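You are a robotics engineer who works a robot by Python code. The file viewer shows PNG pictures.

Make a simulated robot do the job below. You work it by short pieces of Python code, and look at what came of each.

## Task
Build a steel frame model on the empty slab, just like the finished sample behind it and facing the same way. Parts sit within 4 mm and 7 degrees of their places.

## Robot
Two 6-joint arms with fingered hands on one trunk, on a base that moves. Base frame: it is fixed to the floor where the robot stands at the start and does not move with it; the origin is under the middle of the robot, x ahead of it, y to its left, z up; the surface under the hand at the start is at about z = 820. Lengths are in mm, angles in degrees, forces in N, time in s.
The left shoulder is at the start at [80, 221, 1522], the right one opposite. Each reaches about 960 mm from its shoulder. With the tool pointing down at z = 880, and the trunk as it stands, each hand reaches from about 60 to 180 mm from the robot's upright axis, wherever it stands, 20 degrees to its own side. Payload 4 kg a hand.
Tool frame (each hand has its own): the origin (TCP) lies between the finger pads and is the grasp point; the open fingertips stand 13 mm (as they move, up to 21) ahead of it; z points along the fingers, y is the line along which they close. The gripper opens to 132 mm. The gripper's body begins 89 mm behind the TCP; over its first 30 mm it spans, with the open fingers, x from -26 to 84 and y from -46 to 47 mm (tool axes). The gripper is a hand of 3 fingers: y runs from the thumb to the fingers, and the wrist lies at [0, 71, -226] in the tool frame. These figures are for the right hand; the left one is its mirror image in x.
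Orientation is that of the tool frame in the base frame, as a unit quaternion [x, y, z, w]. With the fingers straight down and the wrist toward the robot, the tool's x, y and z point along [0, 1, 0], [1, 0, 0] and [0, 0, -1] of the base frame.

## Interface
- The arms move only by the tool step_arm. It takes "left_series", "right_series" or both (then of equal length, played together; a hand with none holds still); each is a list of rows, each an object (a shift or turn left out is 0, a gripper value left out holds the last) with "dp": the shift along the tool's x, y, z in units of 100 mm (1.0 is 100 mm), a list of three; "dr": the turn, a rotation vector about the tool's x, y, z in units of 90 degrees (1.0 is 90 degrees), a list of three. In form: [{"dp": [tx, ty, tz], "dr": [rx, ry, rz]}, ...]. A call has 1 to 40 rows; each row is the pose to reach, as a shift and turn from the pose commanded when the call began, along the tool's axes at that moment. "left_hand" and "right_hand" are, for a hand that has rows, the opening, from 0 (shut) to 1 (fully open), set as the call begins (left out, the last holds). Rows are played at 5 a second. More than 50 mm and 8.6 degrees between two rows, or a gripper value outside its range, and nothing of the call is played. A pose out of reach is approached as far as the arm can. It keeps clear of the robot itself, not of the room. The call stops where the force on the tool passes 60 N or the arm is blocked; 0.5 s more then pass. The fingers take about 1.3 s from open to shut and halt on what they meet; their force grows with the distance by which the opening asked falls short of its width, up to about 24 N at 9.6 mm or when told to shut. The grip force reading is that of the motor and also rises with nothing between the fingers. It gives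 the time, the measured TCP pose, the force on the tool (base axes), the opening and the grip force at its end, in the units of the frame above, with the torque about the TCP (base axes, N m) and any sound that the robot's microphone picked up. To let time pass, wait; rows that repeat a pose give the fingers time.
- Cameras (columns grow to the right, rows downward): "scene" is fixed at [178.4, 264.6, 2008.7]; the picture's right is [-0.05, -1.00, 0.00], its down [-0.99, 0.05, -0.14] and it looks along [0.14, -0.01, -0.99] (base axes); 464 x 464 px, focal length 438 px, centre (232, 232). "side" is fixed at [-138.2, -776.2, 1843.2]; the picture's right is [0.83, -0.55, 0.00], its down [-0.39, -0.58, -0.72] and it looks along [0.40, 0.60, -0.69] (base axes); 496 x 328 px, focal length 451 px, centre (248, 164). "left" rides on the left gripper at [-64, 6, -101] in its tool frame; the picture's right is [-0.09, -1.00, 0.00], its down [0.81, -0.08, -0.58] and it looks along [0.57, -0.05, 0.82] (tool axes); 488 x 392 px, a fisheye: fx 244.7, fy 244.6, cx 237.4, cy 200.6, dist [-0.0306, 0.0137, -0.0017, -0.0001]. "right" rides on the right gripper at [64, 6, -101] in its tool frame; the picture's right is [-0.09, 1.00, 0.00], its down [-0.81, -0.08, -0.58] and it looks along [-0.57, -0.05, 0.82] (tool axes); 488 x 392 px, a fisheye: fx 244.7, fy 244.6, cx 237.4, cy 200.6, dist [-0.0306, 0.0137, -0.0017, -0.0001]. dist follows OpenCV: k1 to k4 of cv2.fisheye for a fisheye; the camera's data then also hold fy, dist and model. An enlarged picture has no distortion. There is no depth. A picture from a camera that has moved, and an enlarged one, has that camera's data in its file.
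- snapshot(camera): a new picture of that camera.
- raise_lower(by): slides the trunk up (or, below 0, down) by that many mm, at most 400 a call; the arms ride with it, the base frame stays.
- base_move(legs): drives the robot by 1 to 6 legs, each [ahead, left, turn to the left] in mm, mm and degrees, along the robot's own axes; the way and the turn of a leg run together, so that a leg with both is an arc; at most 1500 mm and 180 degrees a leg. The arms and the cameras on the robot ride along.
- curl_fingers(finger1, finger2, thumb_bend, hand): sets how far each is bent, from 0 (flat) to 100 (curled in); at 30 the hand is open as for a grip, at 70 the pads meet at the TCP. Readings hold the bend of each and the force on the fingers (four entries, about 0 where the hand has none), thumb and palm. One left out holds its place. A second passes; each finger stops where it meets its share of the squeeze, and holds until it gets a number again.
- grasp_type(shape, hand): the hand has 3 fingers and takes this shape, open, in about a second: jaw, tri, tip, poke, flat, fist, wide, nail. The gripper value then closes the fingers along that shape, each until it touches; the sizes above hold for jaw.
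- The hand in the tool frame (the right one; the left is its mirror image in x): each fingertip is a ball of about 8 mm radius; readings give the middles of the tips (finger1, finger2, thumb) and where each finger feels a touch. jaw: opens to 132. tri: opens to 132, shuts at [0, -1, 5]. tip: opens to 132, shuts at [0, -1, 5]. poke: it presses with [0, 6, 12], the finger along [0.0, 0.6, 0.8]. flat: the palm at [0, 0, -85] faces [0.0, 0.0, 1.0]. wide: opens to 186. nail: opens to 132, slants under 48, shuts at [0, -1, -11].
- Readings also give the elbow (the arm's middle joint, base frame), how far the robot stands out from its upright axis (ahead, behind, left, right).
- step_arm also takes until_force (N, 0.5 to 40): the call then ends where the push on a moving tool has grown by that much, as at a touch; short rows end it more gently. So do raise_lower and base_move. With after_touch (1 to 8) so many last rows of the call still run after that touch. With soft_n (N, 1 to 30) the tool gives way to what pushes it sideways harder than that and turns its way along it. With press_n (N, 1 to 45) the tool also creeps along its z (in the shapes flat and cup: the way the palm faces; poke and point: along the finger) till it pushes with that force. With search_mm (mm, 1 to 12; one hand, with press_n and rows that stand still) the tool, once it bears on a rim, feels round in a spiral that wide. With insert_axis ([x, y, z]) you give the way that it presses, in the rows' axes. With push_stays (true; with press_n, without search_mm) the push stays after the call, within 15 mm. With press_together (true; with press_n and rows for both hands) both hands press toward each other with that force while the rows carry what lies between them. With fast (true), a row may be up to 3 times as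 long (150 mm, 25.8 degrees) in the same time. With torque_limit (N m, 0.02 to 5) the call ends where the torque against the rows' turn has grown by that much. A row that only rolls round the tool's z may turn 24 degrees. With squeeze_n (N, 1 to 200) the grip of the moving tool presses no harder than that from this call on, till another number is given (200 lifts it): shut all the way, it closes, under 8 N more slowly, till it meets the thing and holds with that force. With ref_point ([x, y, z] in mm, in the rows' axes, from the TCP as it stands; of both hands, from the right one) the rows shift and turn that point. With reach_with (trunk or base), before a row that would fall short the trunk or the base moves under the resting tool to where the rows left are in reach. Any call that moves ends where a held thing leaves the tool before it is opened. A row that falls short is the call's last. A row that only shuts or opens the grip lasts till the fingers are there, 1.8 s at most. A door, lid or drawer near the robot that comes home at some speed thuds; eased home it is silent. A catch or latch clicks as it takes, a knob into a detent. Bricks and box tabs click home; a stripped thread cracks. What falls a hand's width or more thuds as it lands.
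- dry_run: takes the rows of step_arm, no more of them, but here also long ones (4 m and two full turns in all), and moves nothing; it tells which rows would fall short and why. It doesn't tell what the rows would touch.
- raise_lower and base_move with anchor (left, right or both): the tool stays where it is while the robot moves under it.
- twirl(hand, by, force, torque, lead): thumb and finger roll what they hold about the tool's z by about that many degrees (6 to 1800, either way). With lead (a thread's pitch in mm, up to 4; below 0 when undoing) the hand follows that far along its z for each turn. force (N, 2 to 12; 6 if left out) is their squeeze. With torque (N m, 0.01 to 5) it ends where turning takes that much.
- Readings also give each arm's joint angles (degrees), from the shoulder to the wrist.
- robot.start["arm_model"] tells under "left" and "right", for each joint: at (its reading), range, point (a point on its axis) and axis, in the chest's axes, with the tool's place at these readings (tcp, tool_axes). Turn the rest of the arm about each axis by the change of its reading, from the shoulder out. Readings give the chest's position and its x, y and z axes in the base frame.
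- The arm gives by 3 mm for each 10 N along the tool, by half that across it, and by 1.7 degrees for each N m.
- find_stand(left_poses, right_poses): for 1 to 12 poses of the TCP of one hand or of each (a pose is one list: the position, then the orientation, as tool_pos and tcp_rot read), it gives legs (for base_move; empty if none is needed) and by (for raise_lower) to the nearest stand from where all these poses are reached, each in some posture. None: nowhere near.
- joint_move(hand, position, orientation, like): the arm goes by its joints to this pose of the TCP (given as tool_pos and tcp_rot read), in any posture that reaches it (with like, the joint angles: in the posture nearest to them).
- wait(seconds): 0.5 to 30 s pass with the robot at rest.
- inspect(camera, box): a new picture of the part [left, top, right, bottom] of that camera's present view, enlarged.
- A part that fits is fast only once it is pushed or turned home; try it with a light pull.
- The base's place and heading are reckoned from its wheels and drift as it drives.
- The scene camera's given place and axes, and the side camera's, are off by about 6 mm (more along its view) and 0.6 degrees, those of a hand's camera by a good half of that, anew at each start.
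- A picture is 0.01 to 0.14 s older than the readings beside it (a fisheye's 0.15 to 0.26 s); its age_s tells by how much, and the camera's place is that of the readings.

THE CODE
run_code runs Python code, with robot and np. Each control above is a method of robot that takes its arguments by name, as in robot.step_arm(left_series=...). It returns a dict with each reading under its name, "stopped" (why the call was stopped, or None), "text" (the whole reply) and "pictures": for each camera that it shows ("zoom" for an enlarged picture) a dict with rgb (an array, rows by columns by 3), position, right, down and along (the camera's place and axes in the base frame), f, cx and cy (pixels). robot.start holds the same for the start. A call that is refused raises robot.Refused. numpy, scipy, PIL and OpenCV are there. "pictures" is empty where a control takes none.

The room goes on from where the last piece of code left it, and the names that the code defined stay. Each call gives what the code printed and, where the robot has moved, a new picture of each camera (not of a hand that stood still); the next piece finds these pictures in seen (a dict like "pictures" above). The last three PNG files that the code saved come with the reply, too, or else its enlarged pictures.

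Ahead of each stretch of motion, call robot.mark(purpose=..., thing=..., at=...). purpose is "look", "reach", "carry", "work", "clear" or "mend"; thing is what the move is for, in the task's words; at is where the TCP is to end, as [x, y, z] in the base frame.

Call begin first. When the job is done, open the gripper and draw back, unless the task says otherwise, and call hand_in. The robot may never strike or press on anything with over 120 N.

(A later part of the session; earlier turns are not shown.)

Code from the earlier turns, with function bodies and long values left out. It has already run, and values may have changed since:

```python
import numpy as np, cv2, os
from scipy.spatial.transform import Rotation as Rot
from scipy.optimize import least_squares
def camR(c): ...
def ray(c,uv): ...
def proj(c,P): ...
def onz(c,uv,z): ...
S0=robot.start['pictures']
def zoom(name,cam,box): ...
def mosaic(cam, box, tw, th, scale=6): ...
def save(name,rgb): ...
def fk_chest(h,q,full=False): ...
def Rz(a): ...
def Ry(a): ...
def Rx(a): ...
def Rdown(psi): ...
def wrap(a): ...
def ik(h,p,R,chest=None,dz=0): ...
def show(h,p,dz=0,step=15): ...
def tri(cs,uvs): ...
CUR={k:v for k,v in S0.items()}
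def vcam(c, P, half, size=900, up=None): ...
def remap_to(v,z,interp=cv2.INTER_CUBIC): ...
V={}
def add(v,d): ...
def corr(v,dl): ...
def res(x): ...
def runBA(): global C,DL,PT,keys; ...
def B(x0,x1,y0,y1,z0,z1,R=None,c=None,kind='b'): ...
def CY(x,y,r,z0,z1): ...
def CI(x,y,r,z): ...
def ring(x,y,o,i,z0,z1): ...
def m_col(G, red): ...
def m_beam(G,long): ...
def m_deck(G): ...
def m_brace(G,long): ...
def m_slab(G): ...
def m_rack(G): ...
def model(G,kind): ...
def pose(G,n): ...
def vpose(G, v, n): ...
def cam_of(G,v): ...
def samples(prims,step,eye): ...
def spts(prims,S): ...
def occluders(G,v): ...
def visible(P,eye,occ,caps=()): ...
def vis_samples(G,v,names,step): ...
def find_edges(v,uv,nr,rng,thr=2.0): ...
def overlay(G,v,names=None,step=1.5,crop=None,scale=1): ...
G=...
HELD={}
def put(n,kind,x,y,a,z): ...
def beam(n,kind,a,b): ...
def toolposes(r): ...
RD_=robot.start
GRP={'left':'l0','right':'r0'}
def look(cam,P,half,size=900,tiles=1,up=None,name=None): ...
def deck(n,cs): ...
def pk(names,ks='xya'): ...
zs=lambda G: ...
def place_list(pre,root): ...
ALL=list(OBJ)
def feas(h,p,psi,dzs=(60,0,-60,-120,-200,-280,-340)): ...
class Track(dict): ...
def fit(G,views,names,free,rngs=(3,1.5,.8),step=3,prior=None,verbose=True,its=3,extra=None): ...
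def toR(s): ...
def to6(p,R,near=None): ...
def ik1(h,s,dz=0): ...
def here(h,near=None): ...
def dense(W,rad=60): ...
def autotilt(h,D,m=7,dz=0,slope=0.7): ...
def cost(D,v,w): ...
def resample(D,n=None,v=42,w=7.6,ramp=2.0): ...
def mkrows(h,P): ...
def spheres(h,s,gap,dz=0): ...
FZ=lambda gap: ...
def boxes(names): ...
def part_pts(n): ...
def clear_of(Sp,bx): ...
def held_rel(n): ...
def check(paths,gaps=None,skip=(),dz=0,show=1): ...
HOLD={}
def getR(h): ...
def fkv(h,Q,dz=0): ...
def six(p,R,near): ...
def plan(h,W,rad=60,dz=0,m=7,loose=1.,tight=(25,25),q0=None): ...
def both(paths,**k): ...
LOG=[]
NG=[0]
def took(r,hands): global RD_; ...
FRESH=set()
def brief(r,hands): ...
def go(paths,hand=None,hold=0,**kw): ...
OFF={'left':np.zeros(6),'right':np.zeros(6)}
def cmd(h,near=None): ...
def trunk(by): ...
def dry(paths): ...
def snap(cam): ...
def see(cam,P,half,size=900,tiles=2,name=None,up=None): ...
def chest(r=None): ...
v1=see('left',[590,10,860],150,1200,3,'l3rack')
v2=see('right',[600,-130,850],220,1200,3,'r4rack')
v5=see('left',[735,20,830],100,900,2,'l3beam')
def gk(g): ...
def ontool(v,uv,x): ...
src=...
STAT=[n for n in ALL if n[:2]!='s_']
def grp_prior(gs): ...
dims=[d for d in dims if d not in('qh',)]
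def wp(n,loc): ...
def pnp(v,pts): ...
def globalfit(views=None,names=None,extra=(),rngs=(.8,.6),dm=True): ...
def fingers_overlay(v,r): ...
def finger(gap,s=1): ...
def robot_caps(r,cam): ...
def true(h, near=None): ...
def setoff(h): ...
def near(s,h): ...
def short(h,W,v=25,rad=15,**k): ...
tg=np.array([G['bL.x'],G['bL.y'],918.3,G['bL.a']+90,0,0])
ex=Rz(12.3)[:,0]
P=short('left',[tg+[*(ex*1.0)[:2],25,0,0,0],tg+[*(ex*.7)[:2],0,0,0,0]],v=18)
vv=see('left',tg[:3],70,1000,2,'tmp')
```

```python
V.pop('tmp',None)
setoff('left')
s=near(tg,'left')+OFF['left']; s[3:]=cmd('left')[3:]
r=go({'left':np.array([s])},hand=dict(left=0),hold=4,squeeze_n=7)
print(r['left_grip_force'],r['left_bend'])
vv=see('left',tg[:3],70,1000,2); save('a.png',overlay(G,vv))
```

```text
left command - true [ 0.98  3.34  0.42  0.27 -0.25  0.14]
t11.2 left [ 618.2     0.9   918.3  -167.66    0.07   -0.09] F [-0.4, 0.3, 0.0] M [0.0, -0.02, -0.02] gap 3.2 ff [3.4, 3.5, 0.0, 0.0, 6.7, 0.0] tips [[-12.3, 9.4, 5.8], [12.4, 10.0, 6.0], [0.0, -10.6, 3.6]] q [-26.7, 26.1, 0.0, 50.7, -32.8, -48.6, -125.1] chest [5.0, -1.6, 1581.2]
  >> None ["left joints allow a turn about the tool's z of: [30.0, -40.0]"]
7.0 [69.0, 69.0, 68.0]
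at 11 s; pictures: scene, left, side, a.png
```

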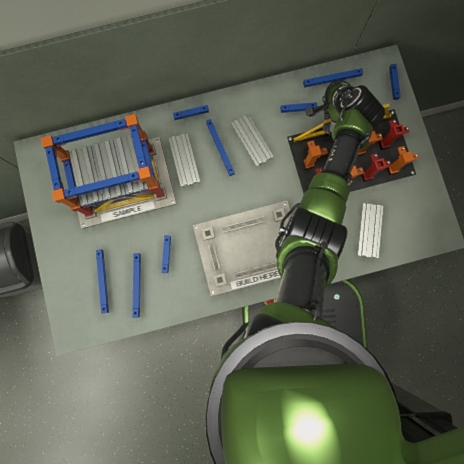

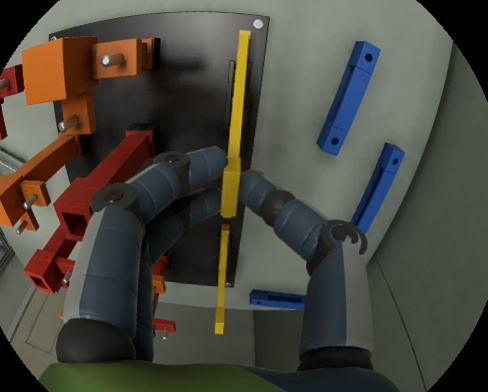

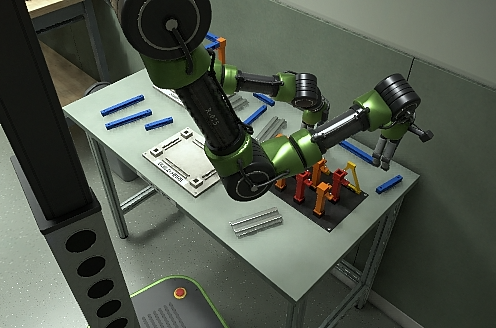

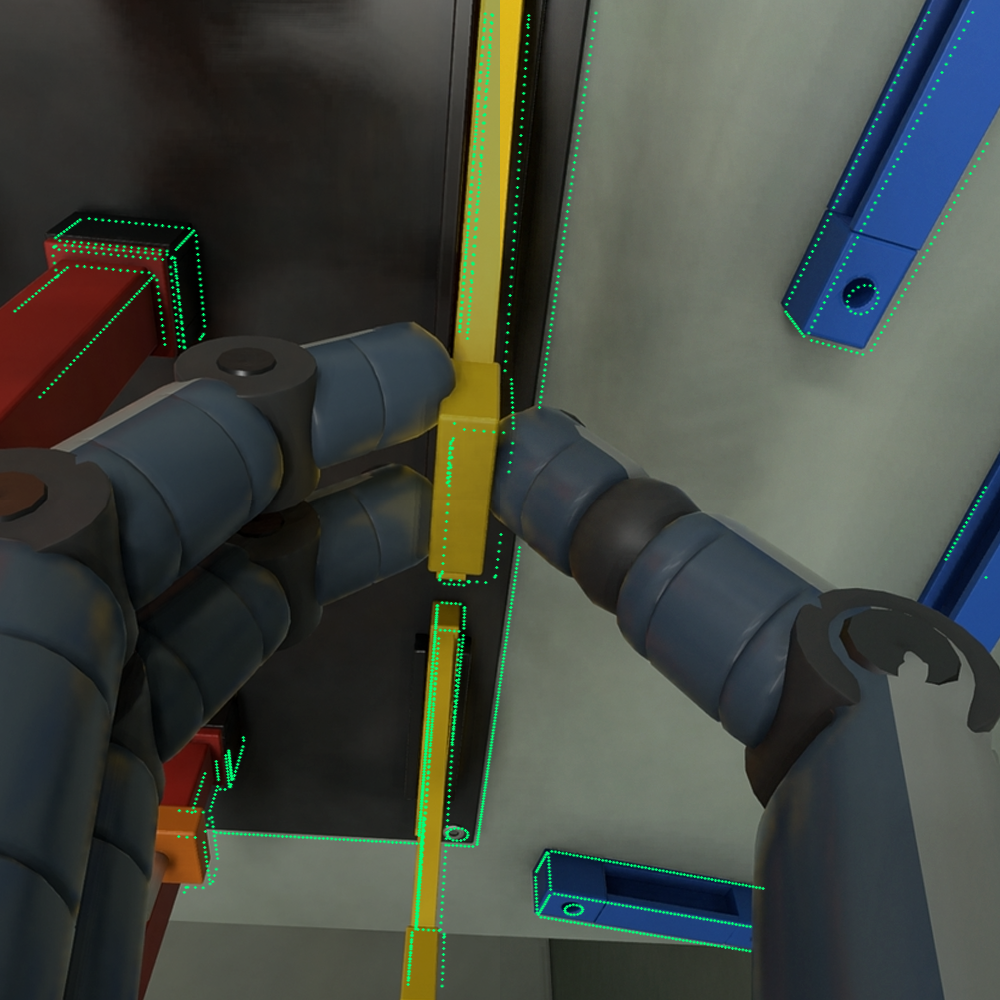

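```python
lib4=r'''
def grp_prior(gs): return {k:(0,1.0 if i<3 else .08) for g in gs for i,k in enumerate(gk(g))}
def tool_in(G,v,k):
    p,R=v['tool'][k]; g=v.get('grps',{}).get(k)
    if g and g+'.c0' in G:
        d=np.array([G[x] for x in gk(g)]); Rd=Rot.from_rotvec(np.radians(d[3:])).as_matrix(); c=p+R@[64 if k=='r' else -64,6,-101]
        return c+d[:3]+Rd@(p-c),Rd@R
    return p,R
def vpose(G,v,n):
    if n in v.get('held',{}):
        hn=v['held'][n]; R=Rot.from_rotvec(np.radians([G[hn+'.r%d'%i] for i in range(3)])).as_matrix()@HELD[hn]
        t=np.array([G[hn+'.t%d'%i] for i in range(3)]); p,Rt=tool_in(G,v,hn[0])
        return Rt@R,p+Rt@t
    return pose(G,v.get('alias',{}).get(n,n))
def see(cam,P,half,size=900,tiles=2,name=None,up=None):
    snap(cam); v=look(cam,P,half,size,tiles,up,name); v['caps']=robot_caps(RD_,cam); v['grps']={h[0]:GRP[h] for h in GRP}
    for h in GRP:
        if GRP[h]+'.c0' not in G:
            for k in gk(GRP[h]): G[k]=0.
    return v
def hk(n): hn=HOLD[n]; return [hn+'.%s%d'%(a,i) for a in 'tr' for i in range(3)]
def grab(h,n):
    s=true(h); Rt=toR(s); R,t=pose(G,n); hn=h[0]+'_'+n+str(NG[0]); HOLD[n]=hn; HELD[hn]=Rt.T@R
    for k,x in zip(hk(n),[*(Rt.T@(t-s[:3])),0,0,0]): G[k]=x
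    print('in hand',Rt.T@(t-s[:3]))
def tool_for(n,R,t,h):
    Rr,tr=held_rel(n); Rt=R@Rr.T; return to6(t-Rt@tr,Rt,cmd(h)[3])
def target(name,flip=0):
    k,x,y,a,z=place_list('','slab')[name]; return Rz(a+flip),np.array([x,y,z(G)])
STATS=[]
def locate(h,views,names=None,rngs=(2.5,1.2,.6),held=(),hp=(1.5,1.5),free=()):
    # find the hand's true pose (and the pose of what it holds) from the pictures
    names=names or [n for n in ALL if n[:2]!='s_' and n not in HOLD and n not in MOVED]; g=GRP[h]
    for k in gk(g): G.setdefault(k,0.)
    if not any(G[k] for k in gk(g)):
        d=(cmd(h)-OFF[h]-here(h))[:3]*.5
        for k,x in zip(gk(g),d): G[k]=x
    hv=[v for v in views if v['cam']==h]
    fit(G,hv,names,gk(g)[:3],rngs=rngs[:1],prior=grp_prior([g]),verbose=False)
    sd=fit(G,hv,names,gk(g),rngs=rngs[1:],prior=grp_prior([g]))
    for n in held:
        pr={k:(G[k],hp[0] if i<3 else hp[1]) for i,k in enumerate(hk(n))}
        sd=fit(G,views,[n],hk(n),rngs=rngs,step=1.5,prior=pr); print('held',n,np.array([G[k] for k in hk(n)]),'sd',np.array([sd[k] for k in hk(n)]))
    s=true(h); c=cmd(h,s[3]); STATS.append((h,c,here(h,s[3]),s)); OFF[h]=c-s
    print(h,'true',s,'corr',np.array([G[k] for k in gk(g)]),'cmd-true',OFF[h])
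MOVED=set()
def side_by_side(name,*ims):
    H=max(i.shape[0] for i in ims); save(name,np.concatenate([np.pad(i,((0,H-i.shape[0]),(0,0),(0,0))) for i in ims],1))
'''
open('lib4.py','w').write(lib4); exec(lib4)
vv=see('left',[590,10,860],130,1000,2)
MOVED.add('bL'); locate('left',[vv]); grab('left','bL'); vv['held']=dict(HOLD)
locate('left',[vv],held=['bL'])
R,t=target('yF'); sT=tool_for('bL',R,t,'left'); print(sT)
c=cmd('left'); up=lambda s,d:np.array(s)+[0,0,d,0,0,0]
hov=up(sT,32)+OFF['left']
D=plan('left',[c,up(c,135)+[0,20,0,0,0,0],up(hov,105)*[0,0,1,1,1,1]+[400,190,0,0,0,0],up(hov,40),hov],rad=[70,90,40])
PP=both({'left':D}); check({'left':PP['left']-OFF['left']},dict(left=5)); dry(PP)
save('a.png',overlay(G,vv))
```

```text
fit n 891 median |e| mm 0.106
left true [ 619.89   -0.09  918.24 -167.65    0.09   -0.04] corr [ 1.7  -0.89 -0.12 -0.05  0.    0.01] cmd-true [ 0.81  2.52  0.48  0.21 -0.13  0.13]
in hand [ 0.83  0.2  94.88]
fit n 889 median |e| mm 0.101
fit n 274 median |e| mm 0.076
held bL [ 0.2  -0.34 94.39  0.69  0.09 -0.01] sd [0.13 0.06 0.23 0.05 0.09 0.05]
left true [ 619.9    -0.08  918.24 -167.66    0.09   -0.03] corr [ 1.7  -0.87 -0.13 -0.06  0.    0.  ] cmd-true [ 0.8   2.51  0.48  0.21 -0.13  0.12]
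[ 241.43  207.51  925.62 -167.66    0.78   -0.13]
 0 | l [ 620    1  928 -168    0    0] q[ -26   26   53  -32  -50 -127] m 45   10 c11 held   10 rack | arms 176
 1 | l [ 620    6  957 -168    0    0] q[ -26   24   61  -29  -55 -131] m 41   30 c11 held   35 bS | arms 177
 2 | l [ 619   12  996 -168    0    0] q[ -25   22   70  -27  -61 -136] m 36   62 c11 held   42 c11 | arms 182
 3 | l [ 610   24 1031 -168    0    0] q[ -25   20   80  -25  -67 -140] m 32   90 c11 held   37 c10 | arms 200
 4 | l [ 585   46 1052 -168    0    0] q[ -23   15   90  -23  -72 -143] m 29  100 c10 held   31 c10 | arms 216
 5 | l [ 554   70 1056 -168    0    0] q[ -22    9   98  -22  -74 -146] m 26  100 c10 held   22 c10 | arms 232
 6 | l [ 523   93 1057 -168    0    0] q[ -21    4  105  -21  -75 -148] m 24  104 c10 held   20 c10 | arms 249
 7 | l [ 492  117 1059 -168    0    0] q[ -19   -2  111  -20  -76 -150] m 22  117 c10 held   23 c10 | arms 266
 8 | l [ 461  141 1060 -168    1    0] q[ -17   -7  117  -19  -75 -152] m 20  132 c00 held   27 c00 | arms 283
 9 | l [ 428  161 1058 -168    1    0] q[ -15  -13  122  -17  -74 -154] m 18  149 c00 held   44 c00 | arms 295
10 | l [ 393  178 1053 -168    1    0] q[ -13  -19  126  -17  -72 -155] m 17  166 c00 held   67 c00 | arms 300
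11 | l [ 357  190 1043 -168    1    0] q[ -12  -26  129  -16  -68 -154] m 18  184 c00 held   96 c00 | arms 302
12 | l [ 320  197 1030 -168    1    0] q[ -12  -32  131  -17  -63 -153] m 16  182 slab held   96 slab | arms 302
13 | l [ 285  202 1015 -168    1    0] q[ -13  -38  131  -19  -58 -149] m 16  165 slab held   77 slab | arms 302
14 | l [ 252  206  994 -168    1    0] q[ -15  -43  130  -22  -52 -144] m 17  143 slab held   53 slab | arms 302
15 | l [ 242  207  967 -168    1    0] q[ -16  -44  125  -24  -48 -141] m 22  116 slab held   26 slab | arms 302
16 | l [ 241  208  958 -168    1    0] q[ -16  -44  123  -25  -47 -140] m 22  106 slab held   16 slab | arms 302
{'left m': (15.8, 13), 'left': (10.5, 'c11', 0), 'arms': (176, 0)}
['every row is in reach']
at 11 s; pictures: scene, side, a.png
```

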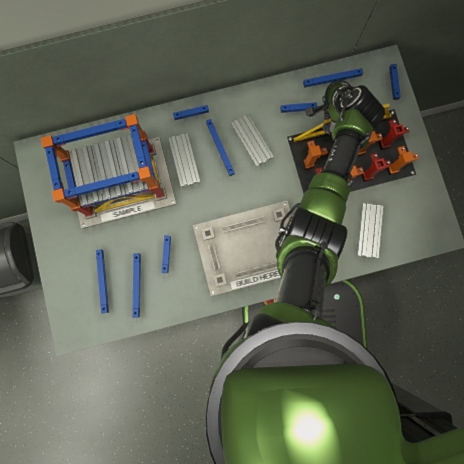

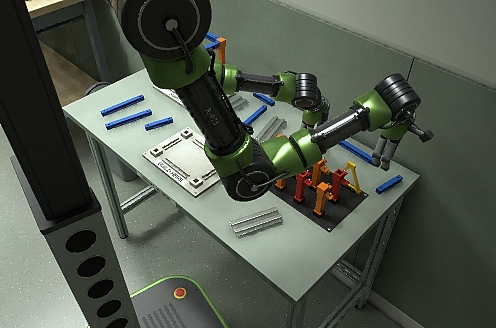

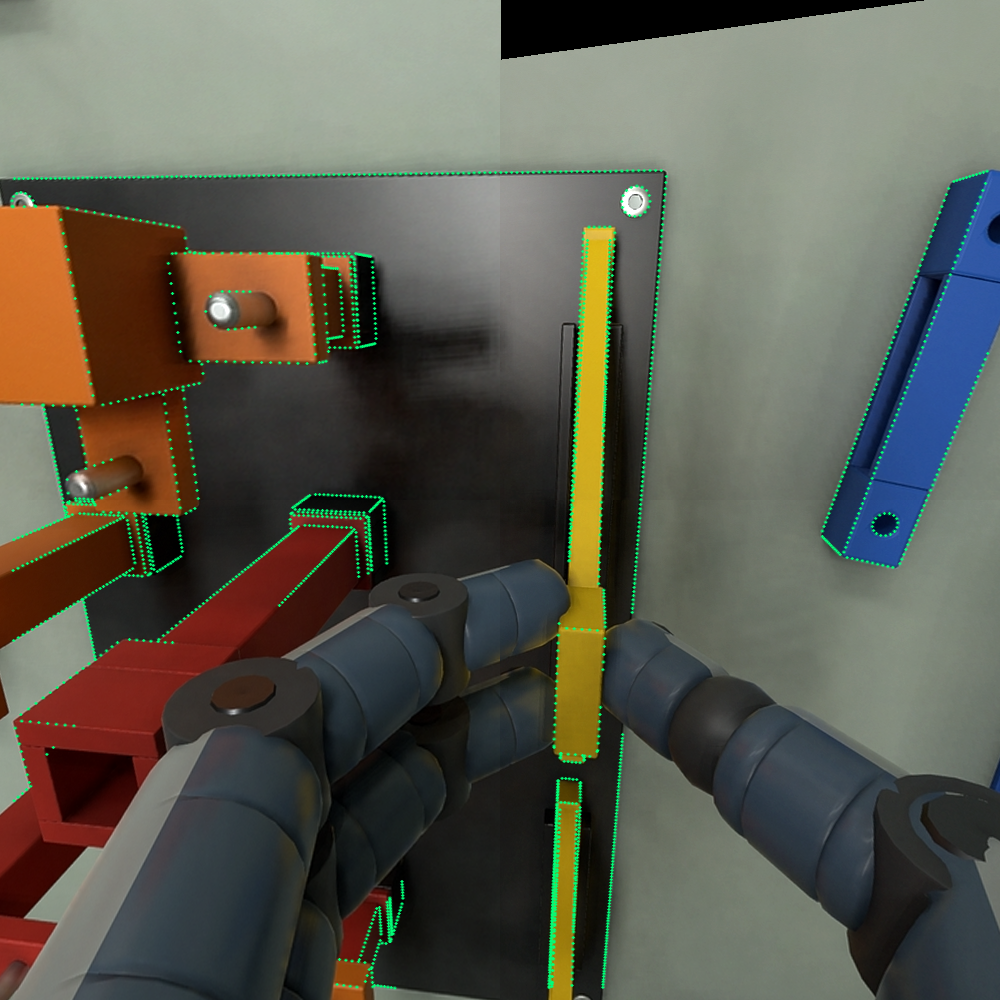

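```python
robot.mark(purpose='carry',thing='long brace',at=list(sT[:3]))
r=go(PP,squeeze_n=12)
R,t=target('yF')
va=see('left',t+[0,0,20],150,1200,3,'lF'); vb=see('side',t+[0,0,50],130,900,2)
side_by_side('a.png',overlay(G,va),overlay(G,vb,['slab','bL']))
```

```text
t15.9 left [ 240.8   209.8   960.2  -167.66    0.66    0.09] F [0.1, 0.9, 0.2] M [0.01, 0.0, 0.0] gap 3.3 ff [6.2, 6.1, 0.0, 0.0, 12.2, 0.0] tips [[-12.0, 9.8, 4.8], [12.7, 10.3, 4.9], [0.5, -10.3, 3.2]] q [-16.3, -44.1, 0.0, 123.8, -24.8, -46.6, -139.5] chest [1.9, -0.0, 1581.5]
  >> None ["left joints allow a turn about the tool's z of: [0.0, -90.0]"]
at 16 s; pictures: scene, left, side
```

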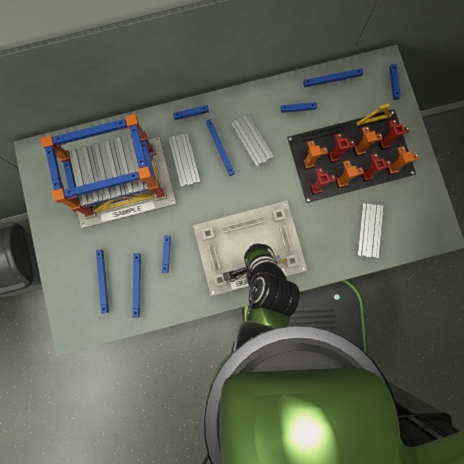

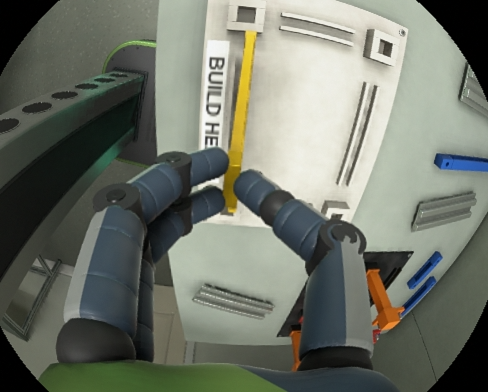

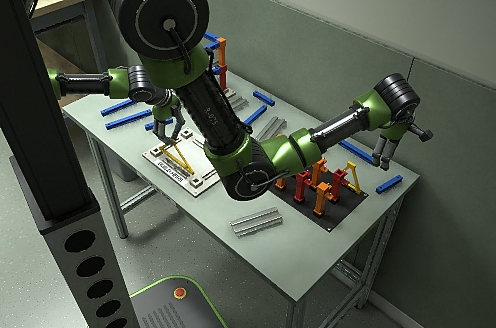

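```python
locate('left',[va,vb],names=['slab'],held=['bL'],rngs=(3,1.5,.6))
print('needed',tool_for('bL',*target('yF'),'left'))
save('a.png',overlay(G,va)); save('b.png',overlay(G,vb,['slab','bL']))
```

```text
fit n 776 median |e| mm 0.095
fit n 577 median |e| mm 0.149
held bL [-1.21 -0.38 93.23  0.79 -1.55 -0.76] sd [0.11 0.06 0.09 0.05 0.08 0.05]
left true [ 241.15  208.41  960.02 -167.69    0.66    0.16] corr [ 0.35 -1.26 -0.26 -0.07 -0.02 -0.03] cmd-true [ 1.08  1.61 -1.91  0.24 -0.01 -0.17]
needed [ 241.26  208.77  924.45 -168.42    0.87    1.52]
at 16 s; pictures: a.png, b.png
```

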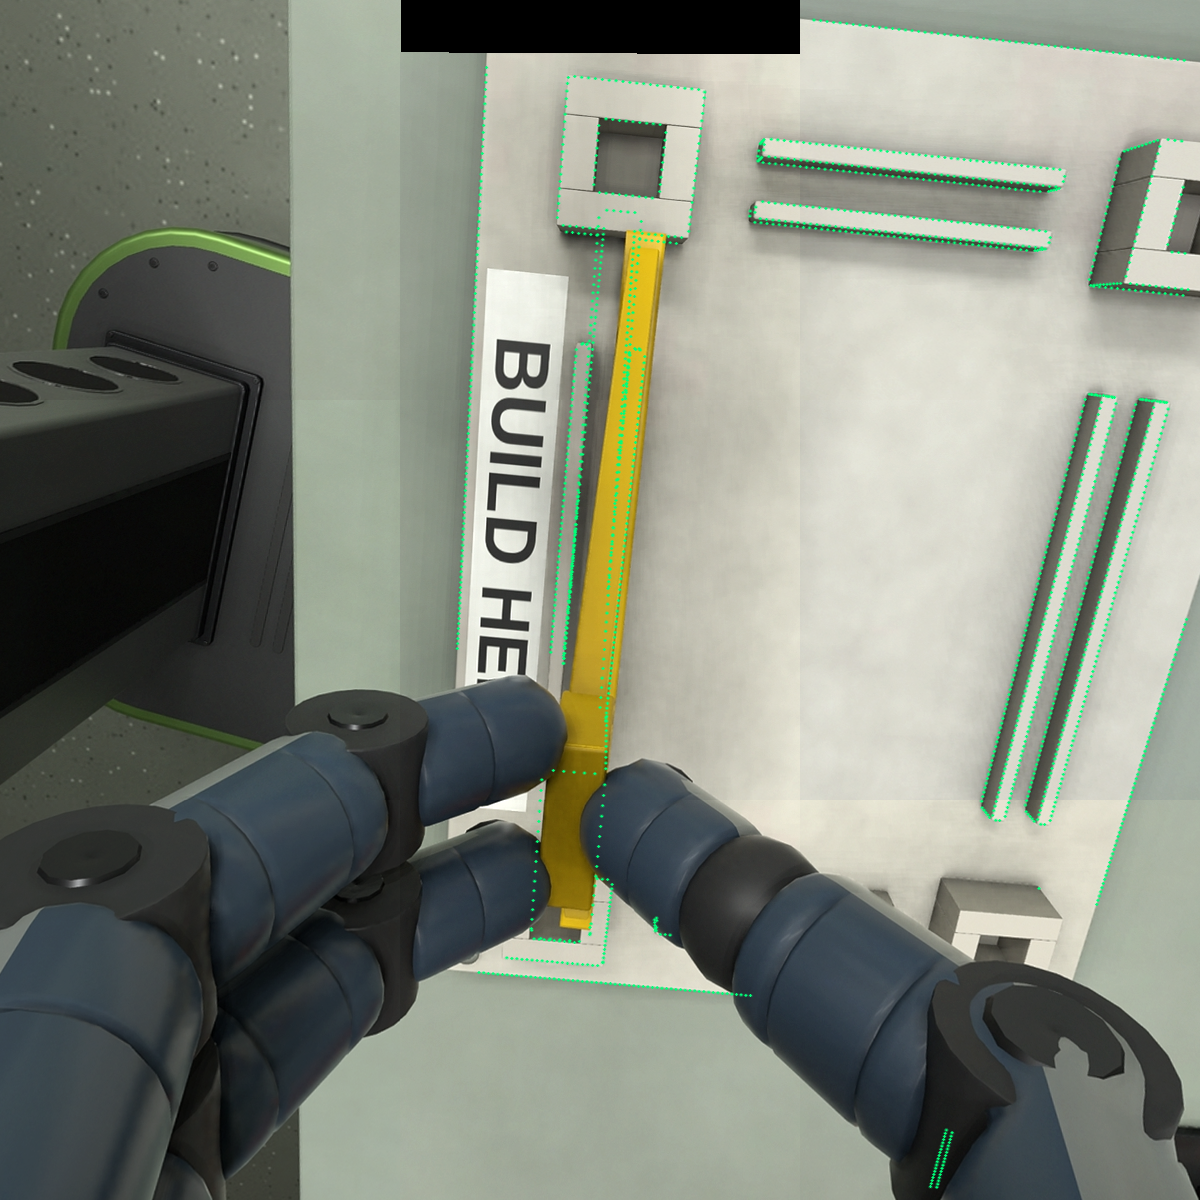

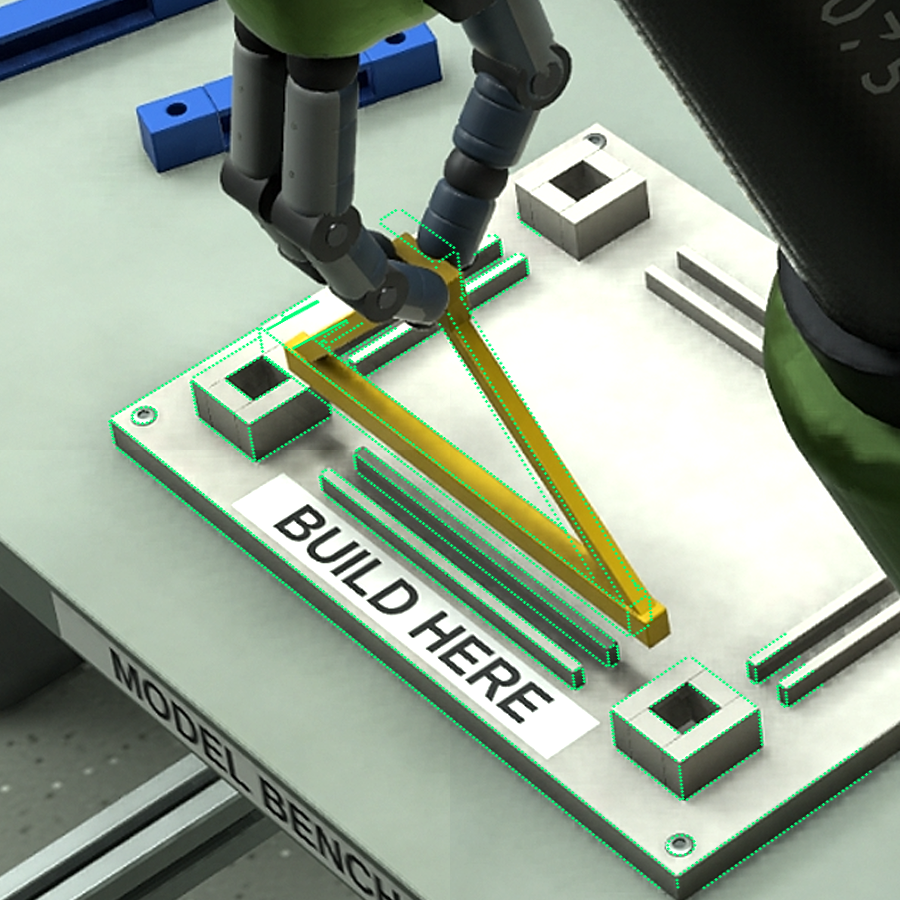

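```python
def held_pnp(n,obs):
    ks=hk(n); x0=np.array([G[k] for k in ks])
    def rs(x):
        H=dict(G);H.update(zip(ks,x)); r=[]
        for v,loc,uv in obs:
            R,t=vpose(H,v,n); r+=list(proj(cam_of(H,v),R@np.array(loc,float)+t)[0]-uv)
        return np.r_[r,(x-x0)/10]
    s=least_squares(rs,x0); G.update(zip(ks,s.x)); print(s.x,s.fun[:-6])
yL,yw,yh,T1,tl=G['yL'],G['yw'],G['yh'],G['yt1'],G['ytl']
# brace x points to the left, its y toward the robot
held_pnp('bL',[(va,[yL,yw,yh],(627,232)),(va,[yL,-yw,yh],(666,235)),(va,[-yL,yw,yh],(560,926)),(va,[-yL,-yw,yh],(590,928)),(va,[tl,-yw,T1],(604,748)),(va,[-tl,-yw,T1],(592,909)),
  (vb,[-yL,yw,0],(653,646)),(vb,[-yL,-yw,yh],(669,613)),(vb,[yL,yw,yh],(285,343))])
locate('left',[va,vb],names=['slab'],held=['bL'],rngs=(1,.6,.5))
print('needed',tool_for('bL',*target('yF'),'left'))
Rr,tr=held_rel('bL'); print('top in tool',Rr@[0,0,T1]+tr)
side_by_side('a.png',overlay(G,va)[100:1000,300:900],overlay(G,vb,['slab','bL']))
```

```text
[  1.34  -6.11 101.72   4.15  -0.58  -0.19] [ 0.43 -1.07  1.42 -0.31  1.3   0.11  2.12  1.99  2.3   1.23 -2.64 -0.25 -1.56  6.32 -1.36 -4.56 -2.36  2.87]
fit n 753 median |e| mm 0.094
fit n 1070 median |e| mm 0.086
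held bL [  1.4   -5.66 101.62   3.73  -0.49  -0.1 ] sd [0.06 0.03 0.06 0.03 0.05 0.02]
left true [ 241.16  208.43  960.01 -167.69    0.66    0.16] corr [ 0.36 -1.24 -0.27 -0.07 -0.02 -0.03] cmd-true [ 1.07  1.6  -1.9   0.24 -0.01 -0.17]
needed [ 241.13  209.72  932.98 -167.77    3.82    0.45]
top in tool [2.16 0.79 4.98]
at 16 s; pictures: a.png
```

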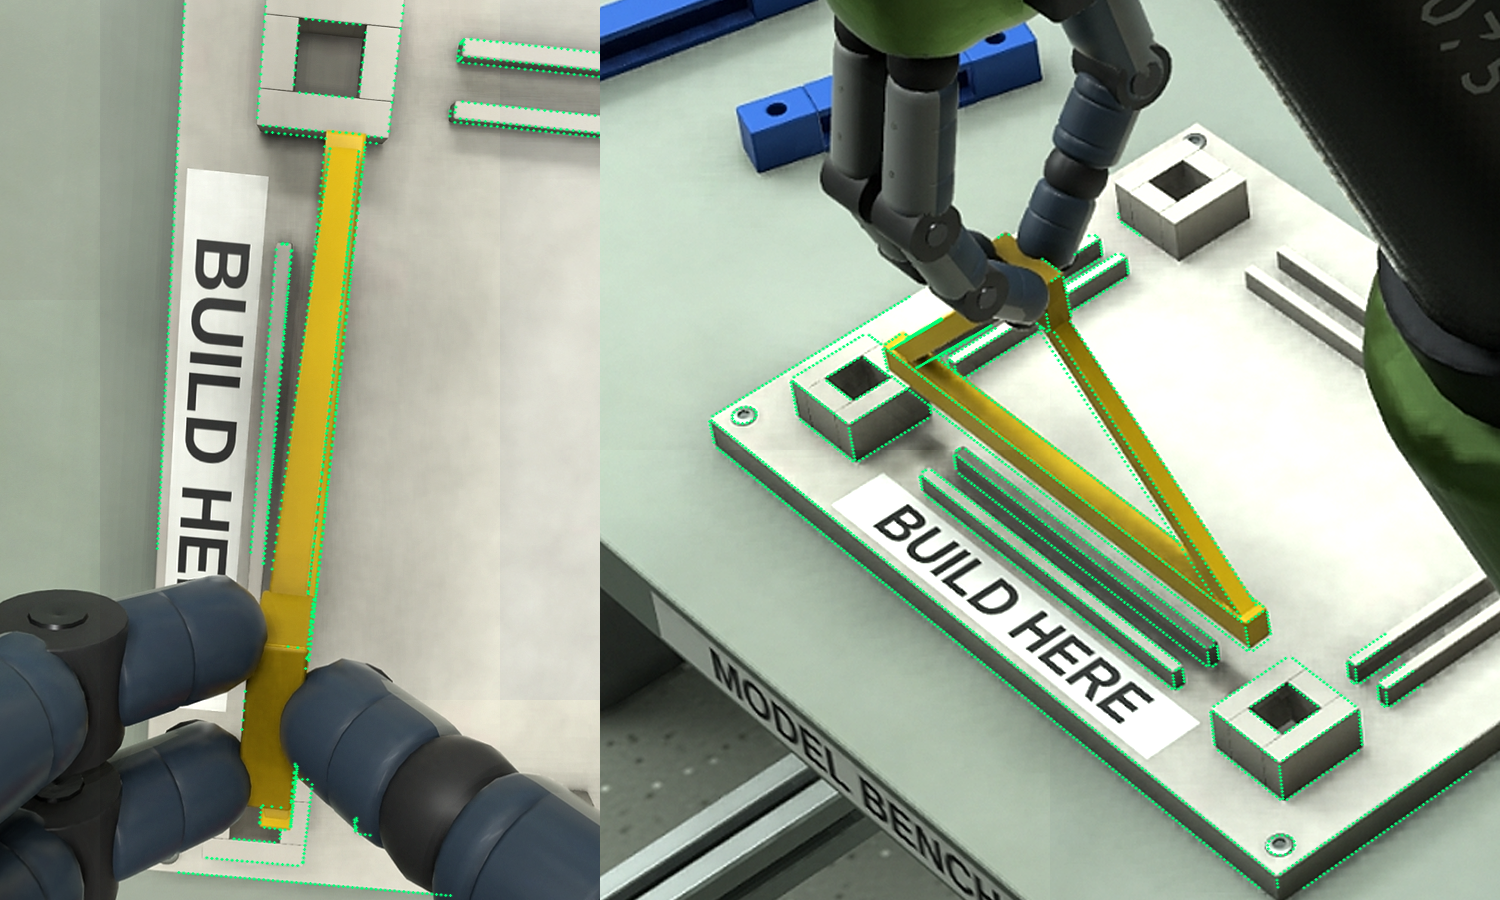

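```python
FRESH.clear(); r=robot.snapshot(camera='left'); print(r['text'])
va2=see('left',target('yF')[1]+[0,0,20],150,1200,1)
locate('left',[va2],names=['slab'],held=['bL'],rngs=(1,.6))
vz=see('left',true('left')[:3],35,900,1); vs=see('side',true('left')[:3],55,900,1)
side_by_side('a.png',overlay(G,vz,['bL']),vs['rgb'])
```

```text
taken
fit n 770 median |e| mm 0.137
fit n 448 median |e| mm 0.129
held bL [  1.26  -5.7  101.07   3.69  -0.65  -0.15] sd [0.12 0.04 0.22 0.04 0.1  0.03]
left true [ 241.02  208.45  959.94 -167.71    0.63    0.15] corr [ 0.18 -1.25 -0.32 -0.05 -0.05 -0.05] cmd-true [ 1.22  1.57 -1.84  0.25  0.03 -0.16]
at 16 s; pictures: a.png
```

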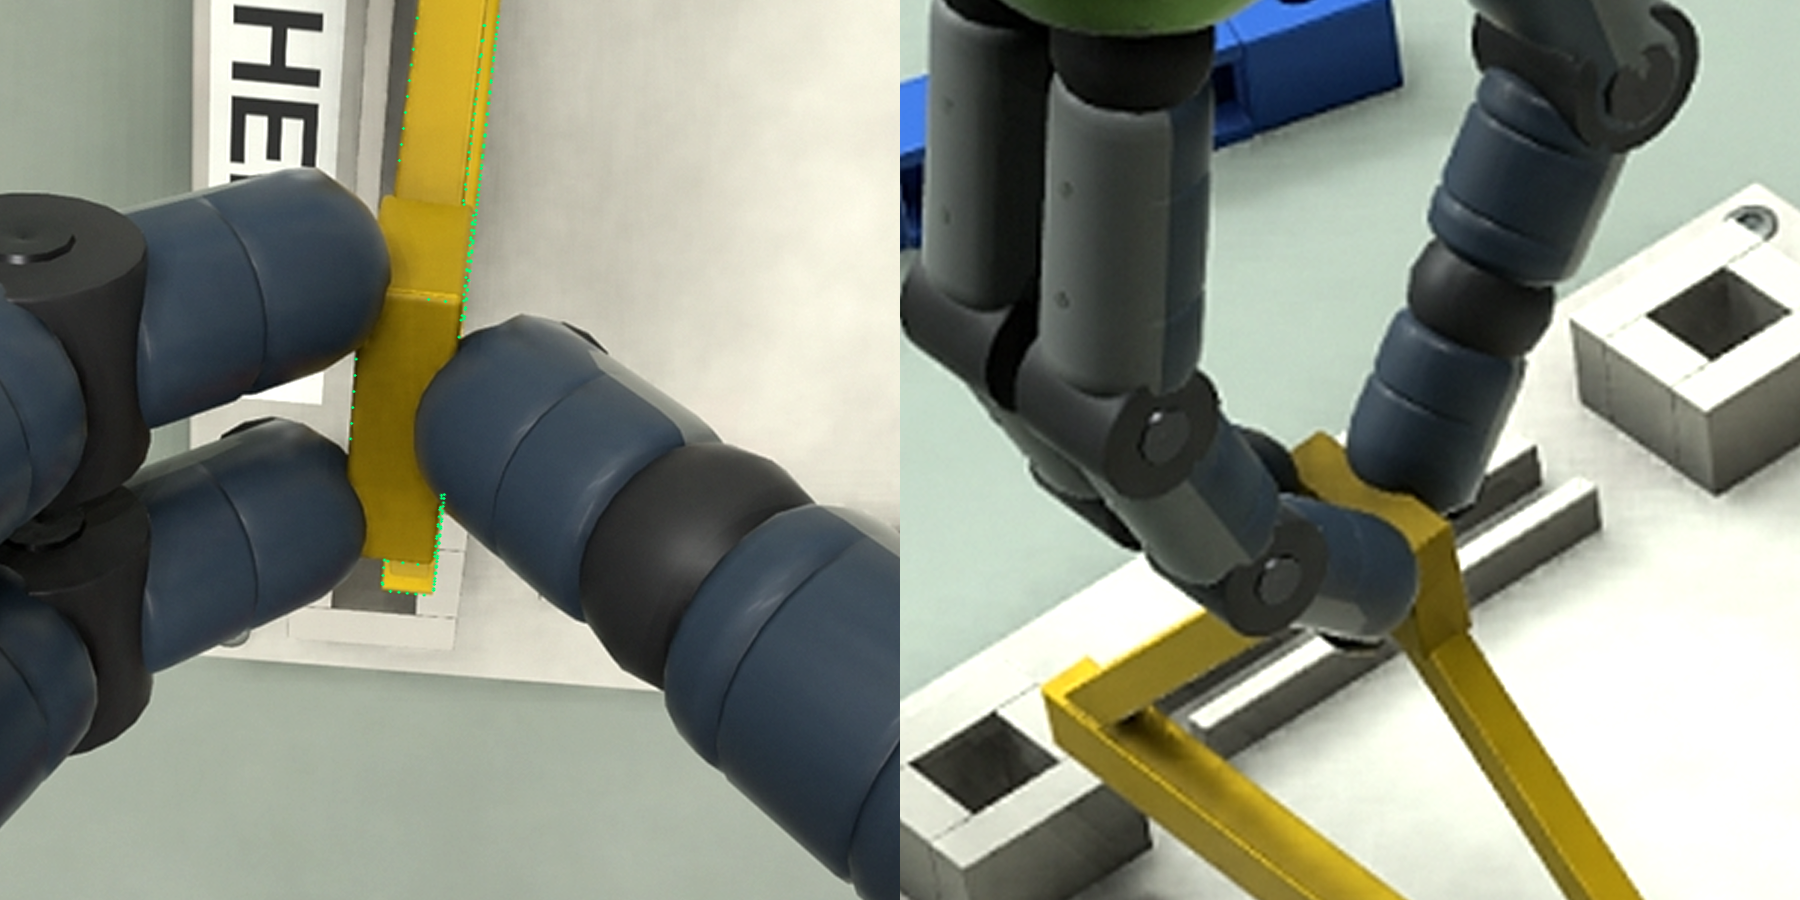

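```python
locate('left',[va,vb],names=['slab'],held=['bL'],rngs=(1,.6,.5))
R,t=target('yF'); sT=tool_for('bL',R,t,'left'); print(sT)
P=short('left',[up(sT,19)],v=6,w=1.6); print(len(P))
r=go({'left':P})
va=see('left',t+[0,0,20],150,1200,3,'lF'); vb=see('side',t+[0,0,50],130,900,2)
locate('left',[va,vb],names=['slab'],held=['bL'],rngs=(2,1,.5))
def report(n,name,h,flip=0):
    R,t=target(name,flip); Rr,tr=held_rel(n); s=true(h); Rw=toR(s)@Rr; tw=s[:3]+toR(s)@tr
    print('part vs place: shift',R.T@(tw-t),'turn',np.degrees(Rot.from_matrix(R.T@Rw).as_rotvec()))
report('bL','yF','left')
side_by_side('a.png',overlay(G,va)[100:1000,300:900],overlay(G,vb,['slab','bL']))
```

```text
fit n 754 median |e| mm 0.092
fit n 1067 median |e| mm 0.088
held bL [  1.41  -5.65 101.6    3.73  -0.5   -0.1 ] sd [0.06 0.03 0.05 0.03 0.05 0.02]
left true [ 241.16  208.43  960.01 -167.69    0.66    0.16] corr [ 0.37 -1.24 -0.27 -0.07 -0.02 -0.03] cmd-true [ 1.07  1.6  -1.91  0.24 -0.01 -0.17]
[ 241.12  209.75  932.97 -167.77    3.81    0.47]
4
t17.2 left [ 239.6   209.6   951.1  -167.59    3.88    0.47] F [-1.3, -0.3, -0.9] M [-0.03, -0.03, -0.01] gap 3.5 ff [6.0, 6.0, 0.1, 0.0, 12.0, 0.0] tips [[-12.0, 9.8, 4.8], [12.7, 10.3, 4.9], [0.5, -10.3, 3.2]] q [-11.7, -42.3, 0.0, 122.3, -18.7, -47.7, -147.2] chest [1.9, -0.1, 1581.5]
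  >> None ["left joints allow a turn about the tool's z of: [10.0, -90.0]"]
fit n 813 median |e| mm 0.088
fit n 1096 median |e| mm 0.123
held bL [  0.35  -6.81 100.54   3.85  -0.68  -0.  ] sd [0.07 0.03 0.06 0.03 0.05 0.02]
left true [ 240.52  208.76  950.01 -167.5     3.78    0.47] corr [ 0.66 -0.9  -1.09  0.03 -0.1   0.09] cmd-true [ 1.67  2.59  0.05 -0.03  0.02 -0.17]
part vs place: shift [ 0.22 -0.49 18.02] turn [-0.15 -0.17  0.16]
at 17 s; pictures: scene, left, side, a.png
```

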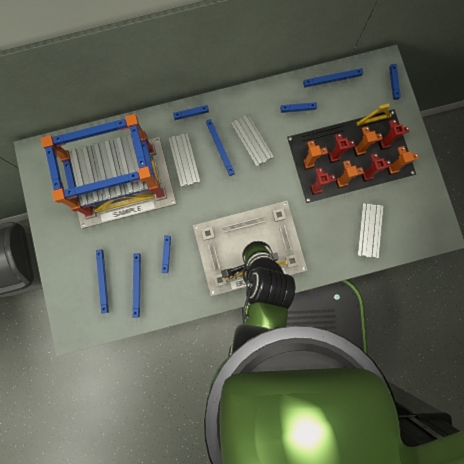

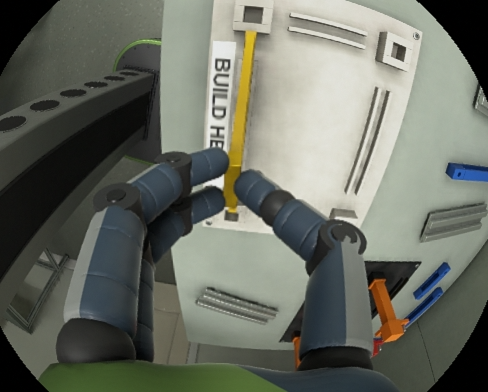

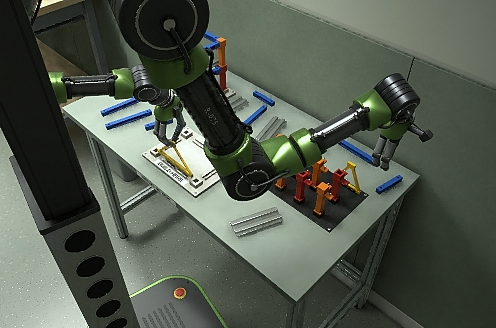

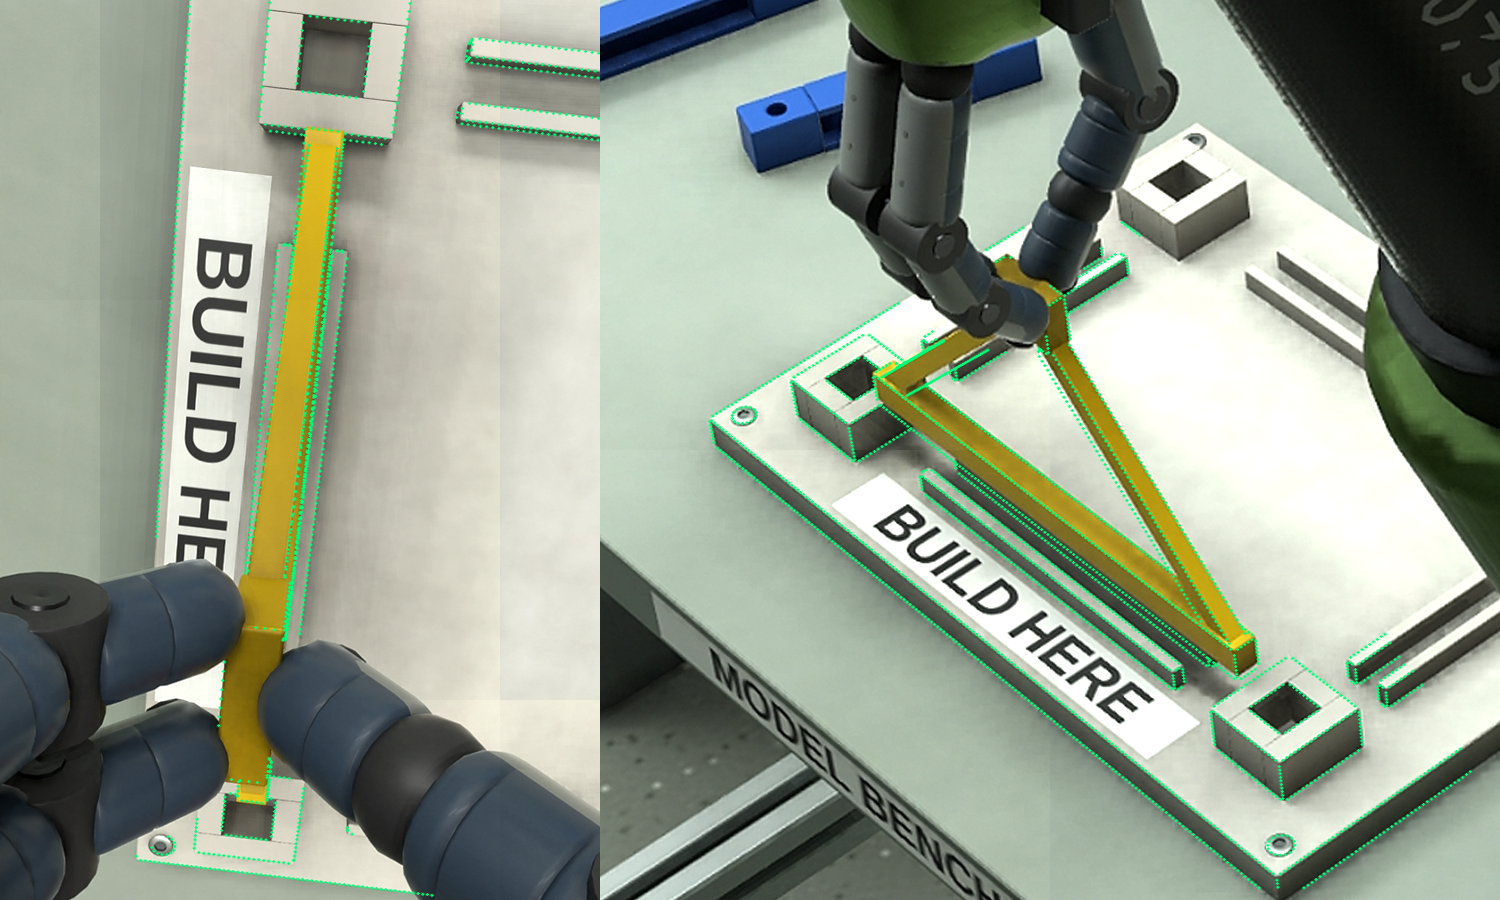

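```python
def mount(c,r,h):
    p,R=toolposes(r)[h[0]]; return R.T@(np.array(c['position'])-p),R.T@camR(c).T
for h in('left','right'):
    a,b=mount(S0[h],robot.start,h); print(h,a,np.degrees(Rot.from_matrix(b).as_rotvec()))
for c in (CUR['left'],seen['left']):
    a,b=mount(c,RD_,'left'); print(a,np.degrees(Rot.from_matrix(b).as_rotvec()),c['position'])
for n,v in V.items():
    if v['cam'] in('left','right'):
        p,R=v['tool'][v['cam'][0]]; print(n,R.T@(v['position']-p))
for s in STATS: print(s[0],s[1],s[2],s[3])
```

```text
left [ -65.24    4.14 -100.5 ] [-26.59  29.13 -91.99]
right [ 63.66   6.64 -99.88] [-26.33 -29.22  91.96]
[ -63.98    6.09 -102.86] [-26.33  28.99 -91.87] [ 226.5  273.1 1053.6]
[ -63.98    6.09 -102.86] [-26.33  28.99 -91.87] [ 226.5  273.1 1053.6]
l0rack [ -65.24    4.14 -100.5 ]
r0rack [ 63.66   6.64 -99.88]
l0slab [ -65.24    4.14 -100.5 ]
l0deck [ -65.24    4.14 -100.5 ]
r0beam [ 63.66   6.64 -99.88]
l3rack [ -65.67    7.01 -100.39]
r4rack [  64.11    4.78 -100.12]
r4slab [  64.11    4.78 -100.12]
l3beam [ -65.67    7.01 -100.39]
lF [ -63.98    6.09 -102.86]
left [ 620.7     2.43  918.72 -167.45   -0.04    0.09] [ 618.2     0.9   918.3  -167.66    0.07   -0.09] [ 619.89   -0.09  918.24 -167.65    0.09   -0.04]
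left [ 620.7     2.43  918.72 -167.45   -0.04    0.09] [ 618.2     0.9   918.3  -167.66    0.07   -0.09] [ 619.9    -0.08  918.24 -167.66    0.09   -0.03]
left [ 242.23  210.02  958.1  -167.46    0.65   -0.01] [ 240.8   209.8   960.2  -167.66    0.66    0.09] [ 241.15  208.41  960.02 -167.69    0.66    0.16]
left [ 242.23  210.02  958.1  -167.46    0.65   -0.01] [ 240.8   209.8   960.2  -167.66    0.66    0.09] [ 241.16  208.43  960.01 -167.69    0.66    0.16]
left [ 242.23  210.02  958.1  -167.46    0.65   -0.01] [ 240.8   209.8   960.2  -167.66    0.66    0.09] [ 241.02  208.45  959.94 -167.71    0.63    0.15]
left [ 242.23  210.02  958.1  -167.46    0.65   -0.01] [ 240.8   209.8   960.2  -167.66    0.66    0.09] [ 241.16  208.43  960.01 -167.69    0.66    0.16]
left [ 242.19  211.35  950.06 -167.53    3.81    0.3 ] [ 239.6   209.6   951.1  -167.59    3.88    0.47] [ 240.52  208.76  950.01 -167.5     3.78    0.47]
at 17 s; pictures: none, as the robot has not moved
```

```python
lib5=r'''
al=np.array([0.5730,-0.0549,0.8178]); al/=np.linalg.norm(al); rt=np.array([al[1],-al[0],0]); rt/=np.linalg.norm(rt)
MT={'left':np.c_[rt,np.cross(al,rt),al]}
al2=al*[-1,1,1]; rt2=rt*[1,-1,1]; MT['right']=np.c_[rt2,np.cross(al2,rt2),al2]
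MP={'left':np.array([-64.,6,-101]),'right':np.array([64.,6,-101])}
def tool_from(c,h):
    R=camR(c).T@MT[h].T; return np.array(c['position'])-R@MP[h],R
def toolposes(r):
    if '_tp' in r: return r['_tp']
    return {h[0]:(np.array(r[h+'_tool_pos'],float),Rot.from_quat(r[h+'_tcp_rot']).as_matrix()) for h in('left','right')}
def took(r,hands):
    global RD_
    RD_={k:v for k,v in r.items() if k!='pictures'}; LOG.append(RD_); FRESH.clear()
    for h in('left','right'): NG[0]+=1; GRP[h]='%s%d'%(h[0],NG[0])
    RD_['_tp']={h[0]:tool_from(snap(h),h) for h in('left','right')}
def grp_prior(gs): return {k:(0,.5 if i<3 else .06) for g in gs for i,k in enumerate(gk(g))}
def locate(h,views,names=None,rngs=(2.,1.,.6),held=(),hp=(2,2)):
    names=names or [n for n in ALL if n[:2]!='s_' and n not in HOLD and n not in MOVED]; g=GRP[h]
    hv=[v for v in views if v['cam']==h]
    fit(G,hv,names,gk(g)[:3],rngs=rngs[:1],prior=grp_prior([g]),verbose=False)
    sd=fit(G,hv,names,gk(g),rngs=rngs[1:],prior=grp_prior([g]))
    for n in held:
        pr={k:(G[k],hp[0] if i<3 else hp[1]) for i,k in enumerate(hk(n))}
        sd=fit(G,views,[n],hk(n),rngs=rngs,step=1.5,prior=pr); print('held',n,np.array([G[k] for k in hk(n)]),'sd',np.array([sd[k] for k in hk(n)]))
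    s=true(h); c=cmd(h,s[3]); STATS.append((h,c,here(h,s[3]),s)); OFF[h]=c-s
    print(h,'true',s,'corr',np.array([G[k] for k in gk(g)]),'cmd-true',OFF[h])
'''
open('lib5.py','w').write(lib5); exec(lib5)
for h in MT: print(np.degrees(Rot.from_matrix(MT[h]).as_rotvec()), to6(*tool_from(S0[h],h)))
for n,v in V.items():
    if v['cam'] in('left','right'):
        k=v['cam'][0]; v['tool']=dict(v['tool']); R=v['tool'][k][1]; v['tool'][k]=(v['position']-R@MP[v['cam']],R)
RD_['_tp']={h[0]:tool_from(snap(h),h) for h in('left','right')}
for v in(va,vb): v['tool']=RD_['_tp']
print(here('left'),here('right'),cmd('right'))
G[HOLD['bL']+'.t2']+=1.8
locate('left',[va,vb],names=['slab'],held=['bL'],rngs=(2,1,.5)); report('bL','yF','left')
```

```text
[-26.52  29.18 -92.16] [589.45  91.02 990.37   1.74  27.8   -7.71]
[-26.52 -29.18  92.16] [ 651.29  -17.2  1029.2     0.16   -0.11    0.01]
[ 239.36  209.91  952.73 -167.9     3.79    0.27] [ 596.5  -291.2  1080.74 -159.8     0.09   -0.14] [ 600. -290. 1080. -160.   -0.    0.]
fit n 824 median |e| mm 0.089
fit n 1085 median |e| mm 0.126
held bL [  0.93  -6.97 102.14   3.77  -0.41  -0.33] sd [0.06 0.03 0.06 0.03 0.05 0.02]
left true [ 240.29  209.12  951.65 -167.82    3.7     0.28] corr [ 0.69 -0.84 -1.08  0.02 -0.09  0.08] cmd-true [ 1.9   2.23 -1.59  0.29  0.1   0.02]
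part vs place: shift [ 0.37 -0.53 18.06] turn [-0.16 -0.11  0.17]
at 17 s; pictures: none, as the robot has not moved
```

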